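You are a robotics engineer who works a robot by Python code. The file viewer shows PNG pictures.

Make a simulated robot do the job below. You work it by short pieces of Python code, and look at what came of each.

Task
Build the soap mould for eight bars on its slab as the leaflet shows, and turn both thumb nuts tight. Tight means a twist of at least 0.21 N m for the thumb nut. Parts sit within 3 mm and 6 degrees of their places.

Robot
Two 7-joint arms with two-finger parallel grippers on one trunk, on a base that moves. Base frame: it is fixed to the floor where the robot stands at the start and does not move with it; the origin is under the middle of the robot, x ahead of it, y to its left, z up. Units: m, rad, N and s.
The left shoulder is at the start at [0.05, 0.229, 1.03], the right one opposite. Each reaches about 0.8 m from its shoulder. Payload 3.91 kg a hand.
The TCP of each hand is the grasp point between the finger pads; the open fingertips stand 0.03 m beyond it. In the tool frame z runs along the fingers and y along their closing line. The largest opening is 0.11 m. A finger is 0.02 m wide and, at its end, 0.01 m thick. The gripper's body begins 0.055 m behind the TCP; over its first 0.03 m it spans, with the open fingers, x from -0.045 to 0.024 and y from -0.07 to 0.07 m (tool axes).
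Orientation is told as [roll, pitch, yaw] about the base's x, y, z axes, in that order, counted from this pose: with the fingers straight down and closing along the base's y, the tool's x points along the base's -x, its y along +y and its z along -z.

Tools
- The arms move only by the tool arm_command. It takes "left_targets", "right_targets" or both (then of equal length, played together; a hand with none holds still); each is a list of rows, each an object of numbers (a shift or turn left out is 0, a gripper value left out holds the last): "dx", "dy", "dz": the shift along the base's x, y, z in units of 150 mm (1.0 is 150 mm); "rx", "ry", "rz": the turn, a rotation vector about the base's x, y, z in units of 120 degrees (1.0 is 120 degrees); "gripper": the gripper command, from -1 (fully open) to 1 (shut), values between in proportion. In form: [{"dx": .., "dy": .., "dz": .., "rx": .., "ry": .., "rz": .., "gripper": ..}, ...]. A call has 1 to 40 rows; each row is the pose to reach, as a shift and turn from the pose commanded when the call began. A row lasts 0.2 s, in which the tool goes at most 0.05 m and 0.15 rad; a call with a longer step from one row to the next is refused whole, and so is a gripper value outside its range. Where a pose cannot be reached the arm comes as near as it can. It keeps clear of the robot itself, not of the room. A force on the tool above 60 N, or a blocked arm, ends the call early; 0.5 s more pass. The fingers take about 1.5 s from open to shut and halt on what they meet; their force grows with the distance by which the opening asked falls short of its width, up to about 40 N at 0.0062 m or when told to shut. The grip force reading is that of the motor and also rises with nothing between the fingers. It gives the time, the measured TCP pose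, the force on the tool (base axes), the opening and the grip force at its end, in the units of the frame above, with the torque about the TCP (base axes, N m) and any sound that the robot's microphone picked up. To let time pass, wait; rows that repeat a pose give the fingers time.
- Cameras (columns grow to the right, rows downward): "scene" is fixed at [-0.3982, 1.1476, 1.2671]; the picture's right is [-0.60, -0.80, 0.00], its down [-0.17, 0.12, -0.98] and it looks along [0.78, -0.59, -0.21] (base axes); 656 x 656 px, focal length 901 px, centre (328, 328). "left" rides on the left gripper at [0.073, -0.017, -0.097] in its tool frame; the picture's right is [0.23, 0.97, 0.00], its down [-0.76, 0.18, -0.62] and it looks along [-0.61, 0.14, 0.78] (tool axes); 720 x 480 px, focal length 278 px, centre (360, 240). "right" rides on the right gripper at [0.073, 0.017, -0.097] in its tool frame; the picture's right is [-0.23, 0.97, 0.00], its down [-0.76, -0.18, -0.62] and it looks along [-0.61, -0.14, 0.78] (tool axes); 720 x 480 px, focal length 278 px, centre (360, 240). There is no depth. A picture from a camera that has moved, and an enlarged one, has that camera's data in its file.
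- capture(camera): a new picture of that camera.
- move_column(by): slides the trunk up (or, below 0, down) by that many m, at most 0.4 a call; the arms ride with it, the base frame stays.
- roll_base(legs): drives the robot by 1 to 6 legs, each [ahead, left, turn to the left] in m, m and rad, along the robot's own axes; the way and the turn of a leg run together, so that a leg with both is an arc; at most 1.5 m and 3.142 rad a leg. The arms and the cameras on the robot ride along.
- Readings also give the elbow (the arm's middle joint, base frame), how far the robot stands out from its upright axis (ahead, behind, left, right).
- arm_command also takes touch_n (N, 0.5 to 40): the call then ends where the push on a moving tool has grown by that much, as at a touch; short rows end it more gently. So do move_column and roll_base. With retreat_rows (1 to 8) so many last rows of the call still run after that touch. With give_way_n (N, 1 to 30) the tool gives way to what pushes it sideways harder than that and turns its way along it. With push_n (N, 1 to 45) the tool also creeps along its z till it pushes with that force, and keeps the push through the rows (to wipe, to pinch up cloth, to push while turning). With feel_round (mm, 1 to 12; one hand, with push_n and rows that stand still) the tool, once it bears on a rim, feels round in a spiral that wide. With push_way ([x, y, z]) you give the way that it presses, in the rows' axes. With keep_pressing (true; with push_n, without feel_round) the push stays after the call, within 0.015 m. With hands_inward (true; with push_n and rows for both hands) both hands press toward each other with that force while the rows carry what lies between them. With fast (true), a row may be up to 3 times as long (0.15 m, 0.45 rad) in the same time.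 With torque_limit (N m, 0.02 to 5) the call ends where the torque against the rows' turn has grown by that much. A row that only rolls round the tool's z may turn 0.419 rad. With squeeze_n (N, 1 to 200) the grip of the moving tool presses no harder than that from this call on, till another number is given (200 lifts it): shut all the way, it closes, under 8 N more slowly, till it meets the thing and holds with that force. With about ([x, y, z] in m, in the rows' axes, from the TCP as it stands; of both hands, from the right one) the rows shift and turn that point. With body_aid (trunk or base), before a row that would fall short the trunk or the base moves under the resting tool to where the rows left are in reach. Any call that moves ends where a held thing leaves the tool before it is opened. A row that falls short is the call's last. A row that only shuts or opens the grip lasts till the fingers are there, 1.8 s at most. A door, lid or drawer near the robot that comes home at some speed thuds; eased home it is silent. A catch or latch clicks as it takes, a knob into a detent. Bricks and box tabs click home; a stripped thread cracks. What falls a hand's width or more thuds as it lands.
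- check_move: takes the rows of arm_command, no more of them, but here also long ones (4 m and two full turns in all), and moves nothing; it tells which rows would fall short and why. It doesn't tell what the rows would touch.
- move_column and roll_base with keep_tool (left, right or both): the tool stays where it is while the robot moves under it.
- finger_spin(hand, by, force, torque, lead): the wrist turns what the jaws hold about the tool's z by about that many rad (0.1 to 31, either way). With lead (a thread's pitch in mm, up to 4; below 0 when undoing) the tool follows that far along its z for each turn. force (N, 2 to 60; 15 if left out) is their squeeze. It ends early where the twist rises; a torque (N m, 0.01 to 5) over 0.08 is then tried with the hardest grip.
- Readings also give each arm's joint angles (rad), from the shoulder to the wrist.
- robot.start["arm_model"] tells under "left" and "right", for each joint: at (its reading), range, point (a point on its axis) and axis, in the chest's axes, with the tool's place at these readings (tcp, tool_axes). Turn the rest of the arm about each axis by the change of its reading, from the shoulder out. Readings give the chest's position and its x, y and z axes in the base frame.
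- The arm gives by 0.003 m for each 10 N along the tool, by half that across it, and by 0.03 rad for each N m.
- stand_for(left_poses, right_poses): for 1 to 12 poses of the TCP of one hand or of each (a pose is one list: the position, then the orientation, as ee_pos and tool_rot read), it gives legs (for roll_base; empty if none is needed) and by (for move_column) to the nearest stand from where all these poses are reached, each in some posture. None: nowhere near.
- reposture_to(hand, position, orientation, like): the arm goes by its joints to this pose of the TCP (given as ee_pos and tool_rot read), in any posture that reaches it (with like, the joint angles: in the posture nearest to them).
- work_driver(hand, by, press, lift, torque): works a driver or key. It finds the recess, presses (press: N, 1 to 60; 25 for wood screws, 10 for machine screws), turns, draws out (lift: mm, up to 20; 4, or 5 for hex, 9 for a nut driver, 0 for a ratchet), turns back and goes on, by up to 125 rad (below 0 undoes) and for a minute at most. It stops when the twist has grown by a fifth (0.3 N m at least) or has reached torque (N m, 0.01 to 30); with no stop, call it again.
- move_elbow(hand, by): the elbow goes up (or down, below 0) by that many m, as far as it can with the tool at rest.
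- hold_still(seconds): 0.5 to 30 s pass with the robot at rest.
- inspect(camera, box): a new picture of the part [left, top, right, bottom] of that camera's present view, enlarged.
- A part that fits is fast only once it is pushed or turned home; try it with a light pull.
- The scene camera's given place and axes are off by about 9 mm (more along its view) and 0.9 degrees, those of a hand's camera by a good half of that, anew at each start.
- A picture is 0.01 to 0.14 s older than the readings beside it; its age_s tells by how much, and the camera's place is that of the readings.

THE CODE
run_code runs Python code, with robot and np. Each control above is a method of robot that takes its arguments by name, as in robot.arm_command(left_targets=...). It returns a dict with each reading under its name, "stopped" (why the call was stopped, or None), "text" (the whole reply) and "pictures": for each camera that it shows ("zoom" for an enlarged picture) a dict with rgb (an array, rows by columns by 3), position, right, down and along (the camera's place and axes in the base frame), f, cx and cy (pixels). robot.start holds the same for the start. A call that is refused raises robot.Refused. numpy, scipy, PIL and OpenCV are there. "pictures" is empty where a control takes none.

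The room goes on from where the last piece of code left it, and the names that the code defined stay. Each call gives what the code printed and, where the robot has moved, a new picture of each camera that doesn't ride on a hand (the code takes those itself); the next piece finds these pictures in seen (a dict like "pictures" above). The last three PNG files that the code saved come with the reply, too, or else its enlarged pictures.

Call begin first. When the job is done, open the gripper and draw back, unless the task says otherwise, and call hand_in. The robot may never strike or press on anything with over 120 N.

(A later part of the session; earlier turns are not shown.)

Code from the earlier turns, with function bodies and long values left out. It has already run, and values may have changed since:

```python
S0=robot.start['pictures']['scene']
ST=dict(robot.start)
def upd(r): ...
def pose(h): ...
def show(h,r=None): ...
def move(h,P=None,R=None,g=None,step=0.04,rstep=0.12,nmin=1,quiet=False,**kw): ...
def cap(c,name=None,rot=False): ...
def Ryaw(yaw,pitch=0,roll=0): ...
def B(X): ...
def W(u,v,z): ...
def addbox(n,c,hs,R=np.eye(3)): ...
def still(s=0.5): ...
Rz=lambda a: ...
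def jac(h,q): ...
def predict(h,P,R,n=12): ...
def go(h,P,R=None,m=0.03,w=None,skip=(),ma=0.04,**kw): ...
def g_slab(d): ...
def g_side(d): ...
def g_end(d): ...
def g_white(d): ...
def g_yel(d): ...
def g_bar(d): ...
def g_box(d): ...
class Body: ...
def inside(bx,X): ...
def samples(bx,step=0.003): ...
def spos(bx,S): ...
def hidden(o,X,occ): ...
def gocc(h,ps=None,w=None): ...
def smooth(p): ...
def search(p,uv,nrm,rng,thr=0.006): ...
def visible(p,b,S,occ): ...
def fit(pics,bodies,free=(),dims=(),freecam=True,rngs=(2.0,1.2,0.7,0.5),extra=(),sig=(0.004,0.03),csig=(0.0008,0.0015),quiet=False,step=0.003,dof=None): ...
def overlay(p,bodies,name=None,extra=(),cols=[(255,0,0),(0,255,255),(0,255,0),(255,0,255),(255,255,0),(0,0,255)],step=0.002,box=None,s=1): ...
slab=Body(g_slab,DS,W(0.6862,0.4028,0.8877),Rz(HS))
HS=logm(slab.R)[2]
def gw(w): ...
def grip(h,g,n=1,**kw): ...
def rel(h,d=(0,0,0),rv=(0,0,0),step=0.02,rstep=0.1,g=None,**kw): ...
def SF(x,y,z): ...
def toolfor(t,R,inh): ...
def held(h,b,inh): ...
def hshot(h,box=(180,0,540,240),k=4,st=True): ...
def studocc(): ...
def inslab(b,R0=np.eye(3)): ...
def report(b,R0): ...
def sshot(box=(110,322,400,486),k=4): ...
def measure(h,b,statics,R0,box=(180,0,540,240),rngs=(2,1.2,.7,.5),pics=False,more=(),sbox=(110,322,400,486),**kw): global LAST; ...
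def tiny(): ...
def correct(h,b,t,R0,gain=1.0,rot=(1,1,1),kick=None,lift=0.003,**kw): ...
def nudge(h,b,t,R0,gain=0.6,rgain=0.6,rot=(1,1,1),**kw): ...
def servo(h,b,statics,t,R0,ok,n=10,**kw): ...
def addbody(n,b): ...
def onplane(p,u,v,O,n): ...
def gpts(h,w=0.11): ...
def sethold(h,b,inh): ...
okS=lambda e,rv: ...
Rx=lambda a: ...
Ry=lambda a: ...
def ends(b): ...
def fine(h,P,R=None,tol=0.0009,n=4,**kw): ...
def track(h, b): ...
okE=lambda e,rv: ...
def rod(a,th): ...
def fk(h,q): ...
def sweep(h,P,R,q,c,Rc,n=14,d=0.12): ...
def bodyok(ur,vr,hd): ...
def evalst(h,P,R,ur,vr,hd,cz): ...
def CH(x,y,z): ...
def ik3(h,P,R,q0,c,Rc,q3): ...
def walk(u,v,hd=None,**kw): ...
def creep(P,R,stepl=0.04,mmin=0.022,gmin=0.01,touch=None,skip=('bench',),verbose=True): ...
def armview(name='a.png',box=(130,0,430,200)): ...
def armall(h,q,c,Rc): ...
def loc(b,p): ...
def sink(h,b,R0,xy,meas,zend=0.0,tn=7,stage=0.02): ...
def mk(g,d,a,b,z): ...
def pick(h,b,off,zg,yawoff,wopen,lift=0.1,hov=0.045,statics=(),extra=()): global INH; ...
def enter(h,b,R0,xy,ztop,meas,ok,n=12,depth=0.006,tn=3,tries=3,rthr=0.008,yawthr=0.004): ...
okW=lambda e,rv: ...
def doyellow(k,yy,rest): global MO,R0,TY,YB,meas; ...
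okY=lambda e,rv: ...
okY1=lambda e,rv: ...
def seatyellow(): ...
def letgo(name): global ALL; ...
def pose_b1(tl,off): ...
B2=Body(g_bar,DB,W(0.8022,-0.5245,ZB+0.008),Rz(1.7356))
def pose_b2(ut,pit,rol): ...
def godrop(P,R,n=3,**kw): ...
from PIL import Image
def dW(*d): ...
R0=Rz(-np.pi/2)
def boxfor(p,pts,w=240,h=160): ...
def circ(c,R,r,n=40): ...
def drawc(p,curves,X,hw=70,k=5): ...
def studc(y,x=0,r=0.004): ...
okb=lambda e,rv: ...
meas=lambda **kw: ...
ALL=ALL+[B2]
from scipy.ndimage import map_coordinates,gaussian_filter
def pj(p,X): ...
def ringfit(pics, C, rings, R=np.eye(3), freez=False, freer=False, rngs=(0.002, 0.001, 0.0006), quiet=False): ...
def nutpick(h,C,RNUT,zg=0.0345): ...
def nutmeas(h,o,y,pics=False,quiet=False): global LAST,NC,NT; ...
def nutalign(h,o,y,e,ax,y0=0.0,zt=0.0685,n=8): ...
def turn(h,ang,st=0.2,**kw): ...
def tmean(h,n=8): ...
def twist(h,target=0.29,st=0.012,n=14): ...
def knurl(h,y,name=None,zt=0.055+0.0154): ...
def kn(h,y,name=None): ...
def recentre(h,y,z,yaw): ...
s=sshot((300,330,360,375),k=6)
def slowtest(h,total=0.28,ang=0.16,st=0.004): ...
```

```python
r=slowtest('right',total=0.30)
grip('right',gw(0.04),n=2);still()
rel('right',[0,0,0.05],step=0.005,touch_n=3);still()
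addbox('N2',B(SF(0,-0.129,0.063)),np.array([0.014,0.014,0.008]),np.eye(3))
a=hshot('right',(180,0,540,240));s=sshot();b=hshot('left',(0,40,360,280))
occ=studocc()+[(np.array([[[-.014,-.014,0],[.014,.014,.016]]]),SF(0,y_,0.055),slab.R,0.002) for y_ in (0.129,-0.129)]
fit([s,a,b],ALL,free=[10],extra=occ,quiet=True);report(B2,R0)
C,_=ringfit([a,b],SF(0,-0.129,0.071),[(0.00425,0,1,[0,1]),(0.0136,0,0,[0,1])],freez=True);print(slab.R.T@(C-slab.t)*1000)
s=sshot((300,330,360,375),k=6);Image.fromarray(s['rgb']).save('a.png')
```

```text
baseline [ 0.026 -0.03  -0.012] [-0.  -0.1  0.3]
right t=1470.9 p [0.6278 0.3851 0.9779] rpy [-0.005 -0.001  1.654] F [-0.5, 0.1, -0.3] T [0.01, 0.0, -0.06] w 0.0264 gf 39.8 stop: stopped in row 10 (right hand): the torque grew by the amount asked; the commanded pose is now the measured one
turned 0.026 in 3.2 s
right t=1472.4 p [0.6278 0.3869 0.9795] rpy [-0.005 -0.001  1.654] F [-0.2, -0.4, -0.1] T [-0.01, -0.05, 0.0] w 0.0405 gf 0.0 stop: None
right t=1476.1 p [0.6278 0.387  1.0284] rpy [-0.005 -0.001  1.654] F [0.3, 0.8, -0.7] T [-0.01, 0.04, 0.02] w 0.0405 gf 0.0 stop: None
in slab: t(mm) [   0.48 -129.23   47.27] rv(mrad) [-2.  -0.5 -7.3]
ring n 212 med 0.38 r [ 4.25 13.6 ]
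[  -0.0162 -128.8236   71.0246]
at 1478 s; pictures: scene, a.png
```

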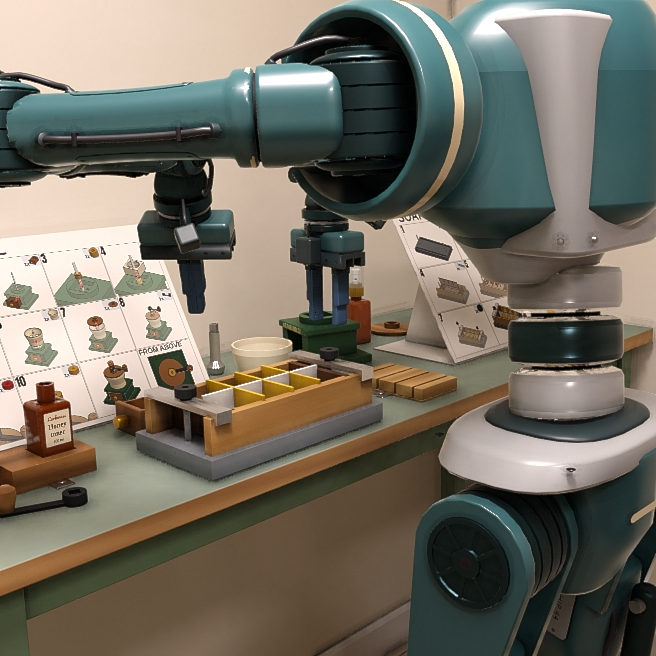

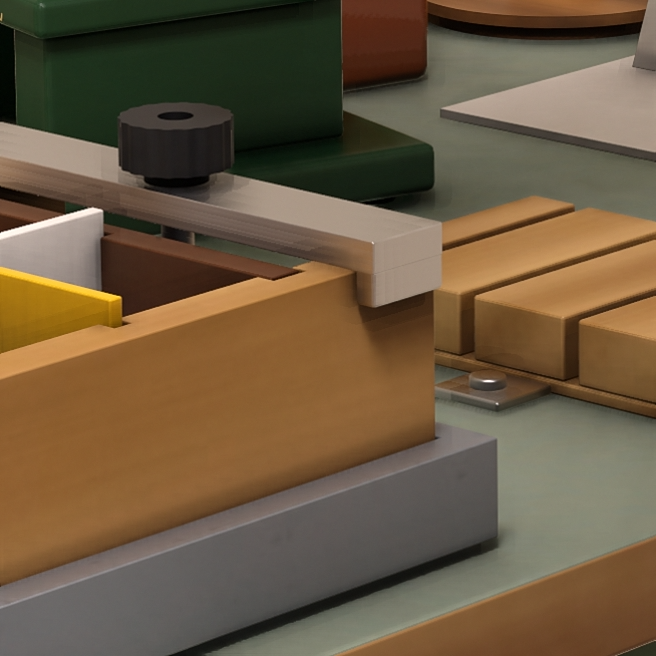

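```python
rel('right',[0,0,0.06]);still()
go('right',SF(0.0,-0.16,0.2),Ryaw(HS+0.7));still()
go('left',SF(0,0.129,0.17),Ryaw(1.0),g=gw(0.042));still()
go('left',SF(0,0.129,0.115),Ryaw(1.0),m=0.005,step=0.02);still()
fine('left',SF(0,0.129,0.11),Ryaw(1.0),tol=0.001,n=3)
r=move('left',SF(0,0.129,0.0905),Ryaw(1.0),step=0.004,touch_n=3)
if not r['stopped']:
    fine('left',SF(0,0.129,0.0905),Ryaw(1.0),tol=0.001,n=3,touch_n=3)
    print('knurl',kn('left',0.129))
    grip('left',1,n=2,squeeze_n=200);still()
    r=slowtest('left',total=0.30)
    grip('left',gw(0.042),n=2);still();print('knurl',kn('left',0.129))
    rel('left',[0,0,0.05],step=0.005,touch_n=3);still()
tiny()
```

```text
right t=1478.7 p [0.6255 0.3869 1.0882] rpy [-0.006 -0.001  1.652] F [-0.1, 0.3, 0.1] T [-0.01, 0.0, 0.02] w 0.0405 gf 0.1 stop: None
right t=1481.0 p [0.6338 0.355  1.0895] rpy [ 0.003 -0.003  0.858] F [-0.6, -0.1, -0.3] T [-0.01, -0.01, 0.0] w 0.0405 gf 0.0 stop: None
   B [0.6847 0.2427 1.0895] arm (0.264, 'elbow', 'soapleaf') q [1.562, 0.705, -1.562, 1.909, 1.567, -1.573, 0.508]
left t=1485.5 p [0.5902 0.6395 1.0611] rpy [-0.001  0.004  0.998] F [0.7, -0.7, 0.5] T [-0.02, -0.01, 0.02] w 0.0416 gf 0.1 stop: None
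   B [0.6899 0.5304 1.0611] arm (0.208, 'fore', 'post') q [1.517, 0.721, -1.59, 1.908, -1.623, 1.529, -1.115]
left t=1487.0 p [0.5861 0.6377 1.0043] rpy [-0.002 -0.002  1.006] F [0.1, 0.1, -0.3] T [0.04, 0.01, -0.01] w 0.0416 gf 0.1 stop: None
   B [0.6855 0.5293 1.0043] arm (0.175, 'fore', 'post') q [1.414, 0.709, -1.649, 1.888, -1.744, 1.436, -1.1]
fine left [0.6 1.5 0. ] mm
left t=1492.2 p [0.5885 0.6404 0.978 ] rpy [ 0.002 -0.001  1.002] F [0.4, 0.0, 0.4] T [-0.02, -0.01, 0.03] w 0.0416 gf 0.1 stop: None
fine left [ 1.3  0.2 -0.3] mm
knurl (np.float64(0.053), np.float64(0.28))
left t=1496.8 p [0.5879 0.6397 0.977 ] rpy [ 0.002 -0.001  1.002] F [-1.1, 0.4, 0.5] T [0.06, 0.07, 0.07] w 0.0261 gf 40.5 stop: None
baseline [0.046 0.088 0.005] [-1.7  1.3 -0. ]
left t=1510.0 p [0.5879 0.6396 0.977 ] rpy [0.   0.   0.95] F [0.1, 0.9, 0.0] T [0.0, -0.03, -0.02] w 0.026 gf 40.3 stop: stopped in row 16 (left hand): the torque grew by the amount asked; the commanded pose is now the measured one
turned 0.052 in 5.6 s
left t=1510.8 p [0.5879 0.6395 0.977 ] rpy [0.   0.   0.95] F [-0.1, 0.2, -0.2] T [-0.02, 0.0, 0.02] w 0.0421 gf 0.1 stop: None
knurl (np.float64(0.015), np.float64(0.28))
left t=1514.1 p [0.5889 0.6401 1.0278] rpy [ 0.    -0.002  0.95 ] F [-0.1, 0.3, 0.3] T [0.01, -0.01, 0.04] w 0.0421 gf 0.0 stop: None
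at 1515 s; pictures: scene, z.png
```

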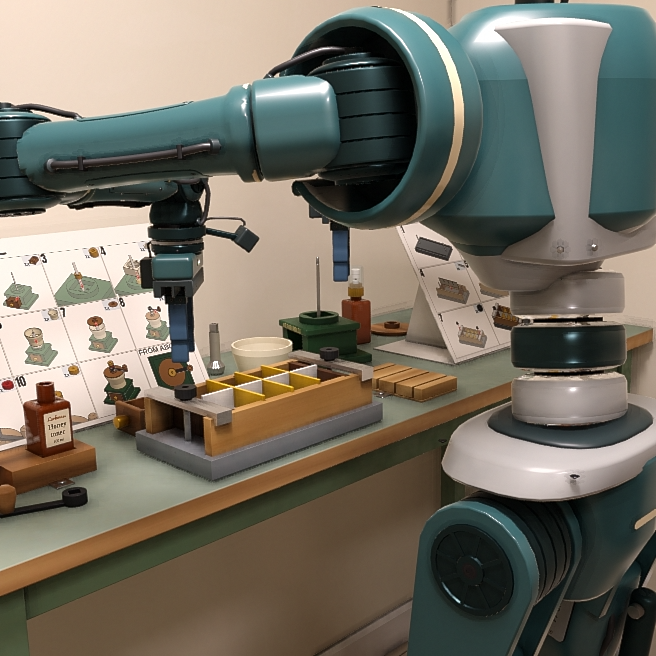

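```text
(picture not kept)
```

```python
rel('left',[0,0,0.07]);still()
go('left',SF(0.06,0.10,0.23),Ryaw(HS-0.15));still()
go('right',SF(0.06,-0.10,0.23),Ryaw(HS+0.15));still()
a=hshot('left',(120,0,540,280));b=hshot('right',(180,0,600,280));s=sshot()
occ=studocc()+[(np.array([[[-.014,-.014,0],[.014,.014,.016]]]),SF(0,y_,0.055),slab.R,0.002) for y_ in (0.129,-0.129)]
old=[(x.t.copy(),x.R.copy()) for x in ALL]
fit([s,a,b],ALL,free=list(range(1,11)),extra=occ,quiet=True,dof=[.001,.001,.001,.01,.01,.01])
for n,x,o in zip(['slab','S1','S2','E1','E2','WH','Y2','Y1','Y0','B1','B2'],ALL,old):
    t,rv=inslab(x);yaw=np.round(rv[2]/(np.pi/2))*np.pi/2;t,rv=inslab(x,Rz(yaw))
    print(n,np.round(t*1000,1),'deg',np.round(np.degrees(rv),2),'moved',np.round(np.linalg.norm(x.t-o[0])*1000,2))
Image.fromarray(a['rgb']).resize((1080,720)).save('a.png');Image.fromarray(s['rgb']).save('b.png')
z=sshot((520,285,580,335),k=6) if False else None
Image.fromarray(S0['rgb']).save('c.png')
```

```text
left t=1515.8 p [0.5891 0.6399 1.0974] rpy [0.   0.   0.95] F [0.7, 0.3, 1.0] T [0.02, 0.02, -0.01] w 0.0421 gf 0.1 stop: None
left t=1518.4 p [0.6514 0.6193 1.117 ] rpy [0.    0.    0.006] F [0.2, -0.1, -0.1] T [0.04, 0.01, 0.03] w 0.0421 gf 0.0 stop: None
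   B [0.7468 0.5002 1.117 ] arm (0.224, 'elbow', 'post') q [1.618, 0.543, -1.531, 1.618, -1.527, 1.634, -2.217]
right t=1520.6 p [0.6832 0.423  1.1169] rpy [-0.006  0.     0.305] F [0.4, 0.1, 0.1] T [0.01, 0.02, 0.03] w 0.0405 gf 0.1 stop: None
   B [0.7449 0.3013 1.1169] arm (0.251, 'elbow', 'soapleaf') q [1.618, 0.442, -1.532, 1.569, 1.611, -1.634, 0.983]
slab [0. 0. 0.] deg [0. 0. 0.] moved 0.0
S1 [62.6  0.3 -7.8] deg [-0.06 -0.29 -0.12] moved 0.47
S2 [-62.1   0.3  -7.6] deg [-0.05 -0.74  0.08] moved 0.16
E1 [  1.4 105.2  -0.2] deg [-0.16 -0.01 -0.01] moved 1.0
E2 [   0.5 -104.6    0.1] deg [-0.06  0.01 -0.1 ] moved 0.88
WH [0.9 0.2 0.3] deg [-0.03 -0.04 -0.04] moved 0.31
Y2 [  0.5 -49.5   0.4] deg [-0.16  0.04  0.13] moved 0.98
Y1 [ 0.6 -0.4  0.4] deg [-0.04 -0.02  0.19] moved 0.89
Y0 [ 0.6 49.7  0.4] deg [0.07 0.01 0.22] moved 0.43
B1 [ -0.2 128.7  47. ] deg [ 0.24 -0.   -0.16] moved 0.51
B2 [   1.1 -129.6   47.1] deg [-0.33  0.04 -0.43] moved 0.71
at 1522 s; pictures: scene, a.png, b.png, c.png
```

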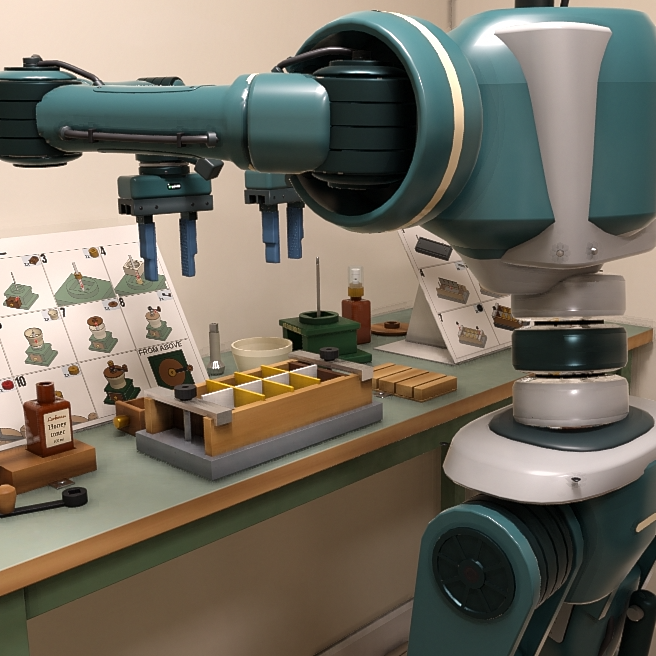

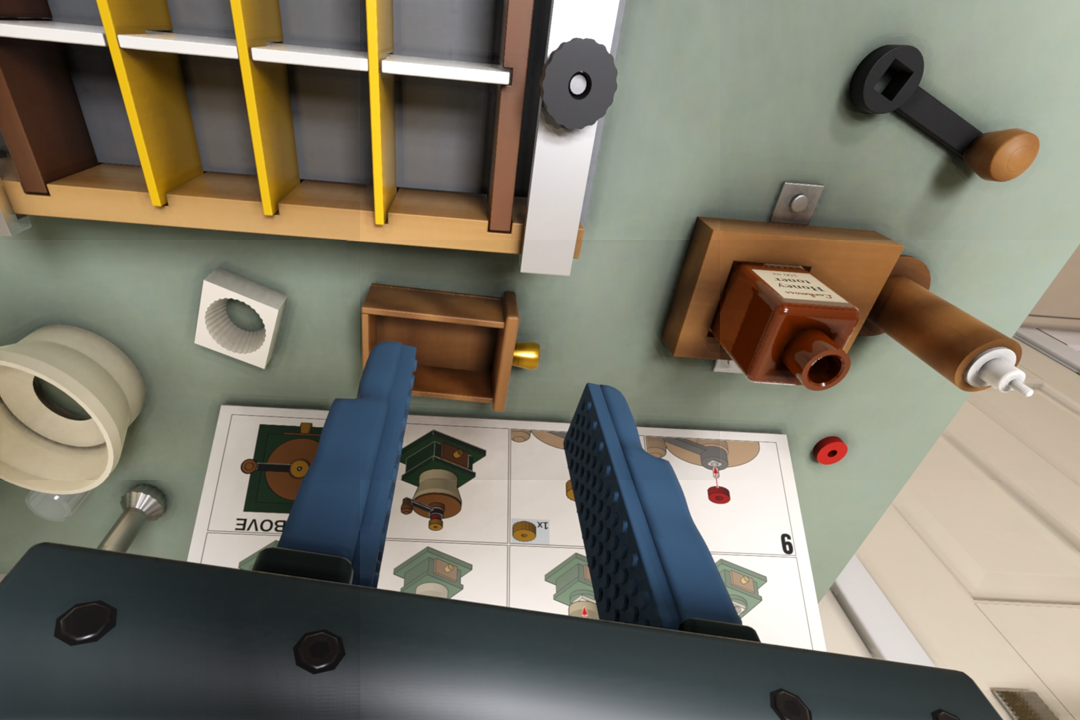

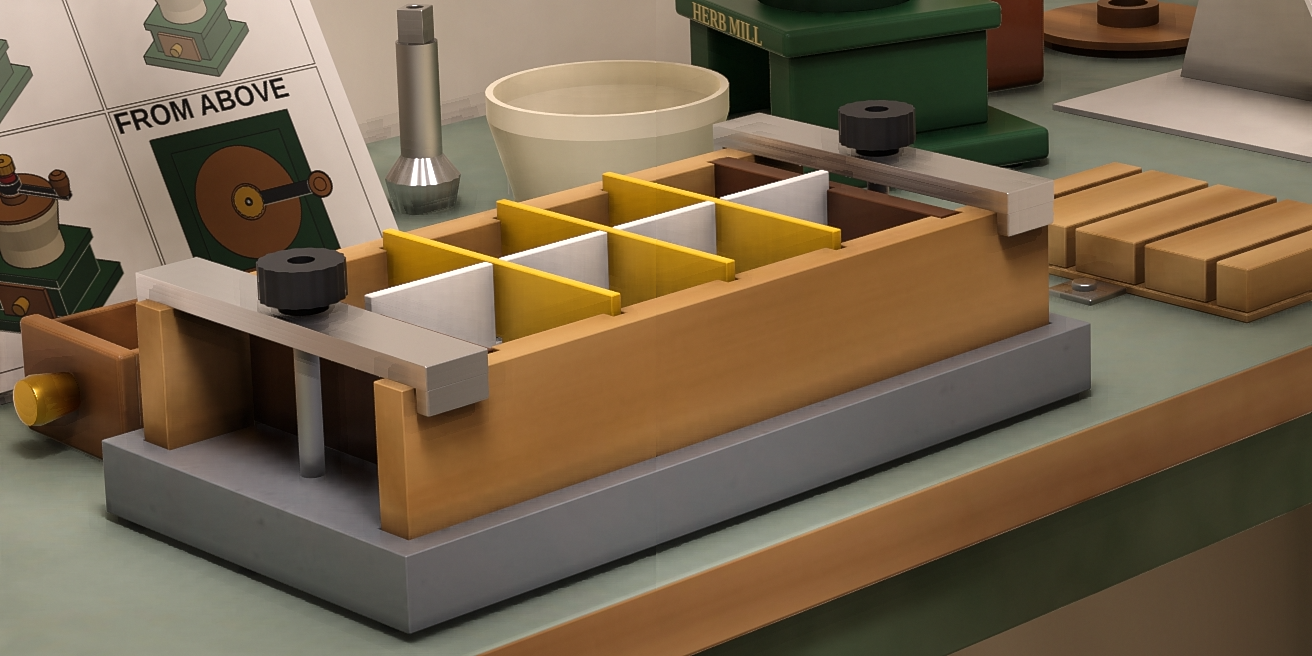

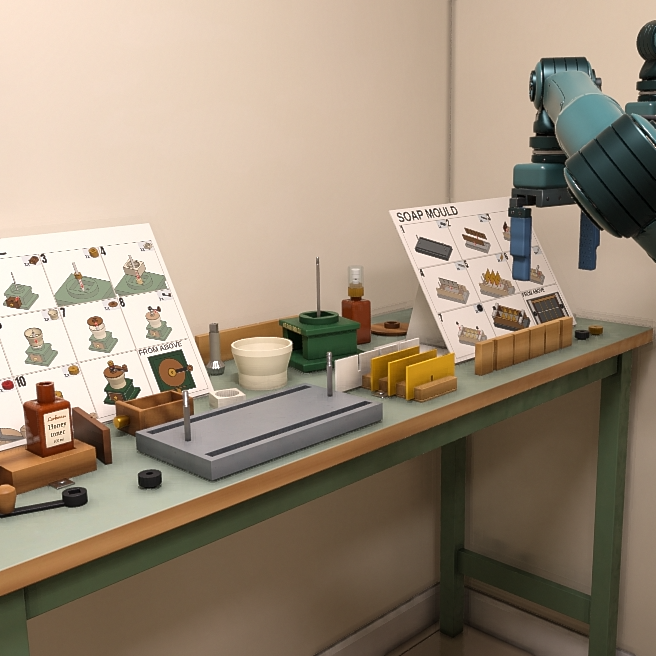

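```python
go('left',W(0.60,0.56,1.16),Ryaw(HS),g=-1);still()
go('right',W(0.60,0.21,1.16),Ryaw(HS),g=-1);still()
walk(0.05,0.2,0.16)
show('left');show('right')
s=sshot((385,190,585,370),k=6);im=Image.fromarray(s['rgb']);print(im.size);im.save('a.png')
n=cap('scene')['rgb'].astype(float);o=S0['rgb'].astype(float)
d=np.abs(gaussian_filter(n.mean(2),1)/n.mean()-gaussian_filter(o.mean(2),1)/o.mean())
Image.fromarray(np.clip(d*500,0,255).astype(np.uint8)).save('b.png')
```

```text
left t=1523.6 p [0.4984 0.654  1.1607] rpy [ 0.002 -0.001  0.154] F [1.0, 0.3, 0.0] T [-0.02, 0.01, -0.02] w 0.1095 gf 0.0 stop: None
   B [0.6019 0.5603 1.1607] arm (0.284, 'elbow', 'post') q [1.695, 0.904, -1.415, 2.238, -1.354, 1.723, -1.792]
right t=1525.5 p [0.5532 0.3079 1.1614] rpy [ 0.003 -0.004  0.153] F [-0.7, -0.3, -0.4] T [0.0, 0.0, 0.0] w 0.1098 gf 0.1 stop: None
   B [0.5973 0.2099 1.1614] arm (0.317, 'elbow', 'soapleaf') q [1.726, 0.902, -1.449, 2.236, 1.798, -1.698, 1.36]
base [0.0536 0.2102 0.163 ] None R [0.392  0.0322 1.1618] L [0.3938 0.3811 1.1603]
left t=1529.0 p [0.3237 0.4422 1.1603] rpy [0.003 0.001 0.156] F [-0.5, 0.2, 0.5] T [-0.01, 0.0, 0.02] w 0.1095 gf 0.0 stop: None
right t=1529.0 p [0.3809 0.0981 1.1618] rpy [0.002 0.001 0.157] F [0.2, 0.0, -0.9] T [0.02, 0.01, -0.01] w 0.1098 gf 0.0 stop: None
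(1312, 1312)
at 1529 s; pictures: scene, a.png, b.png
```

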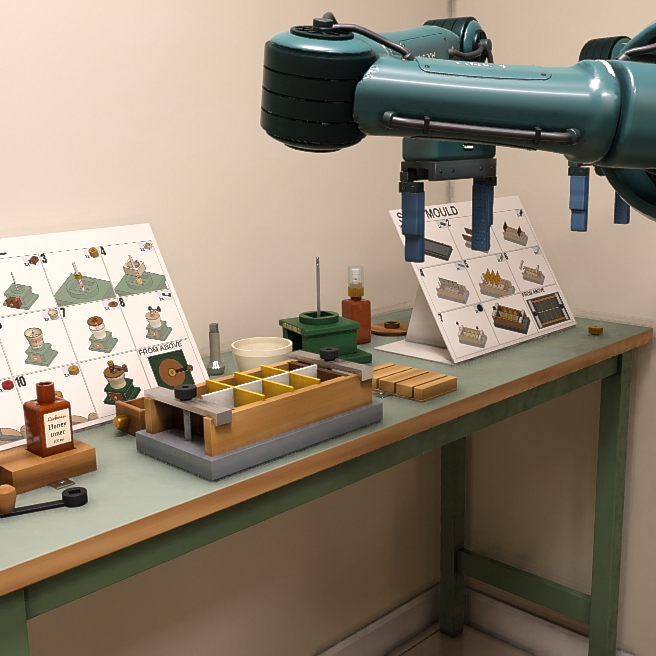

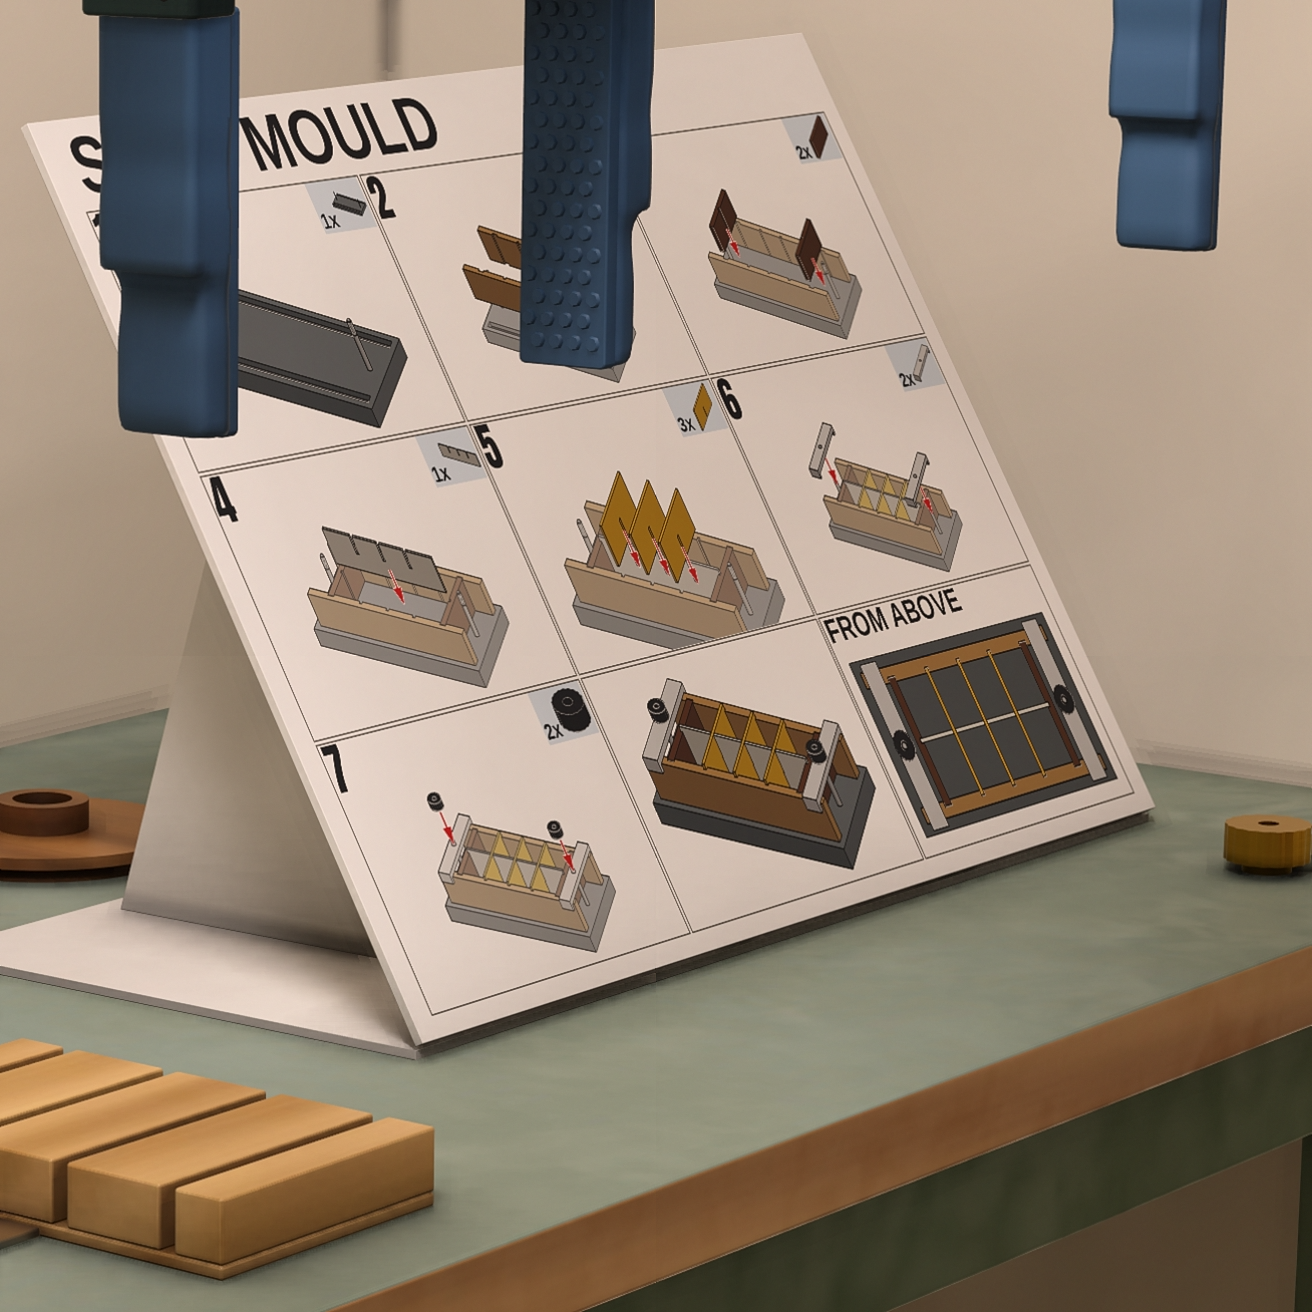

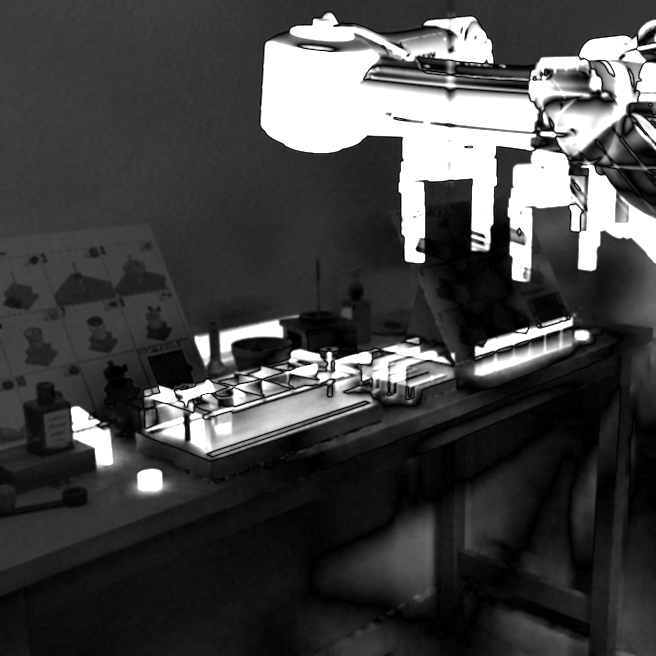

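Request:
hand_in()

```text
Handed in.
```

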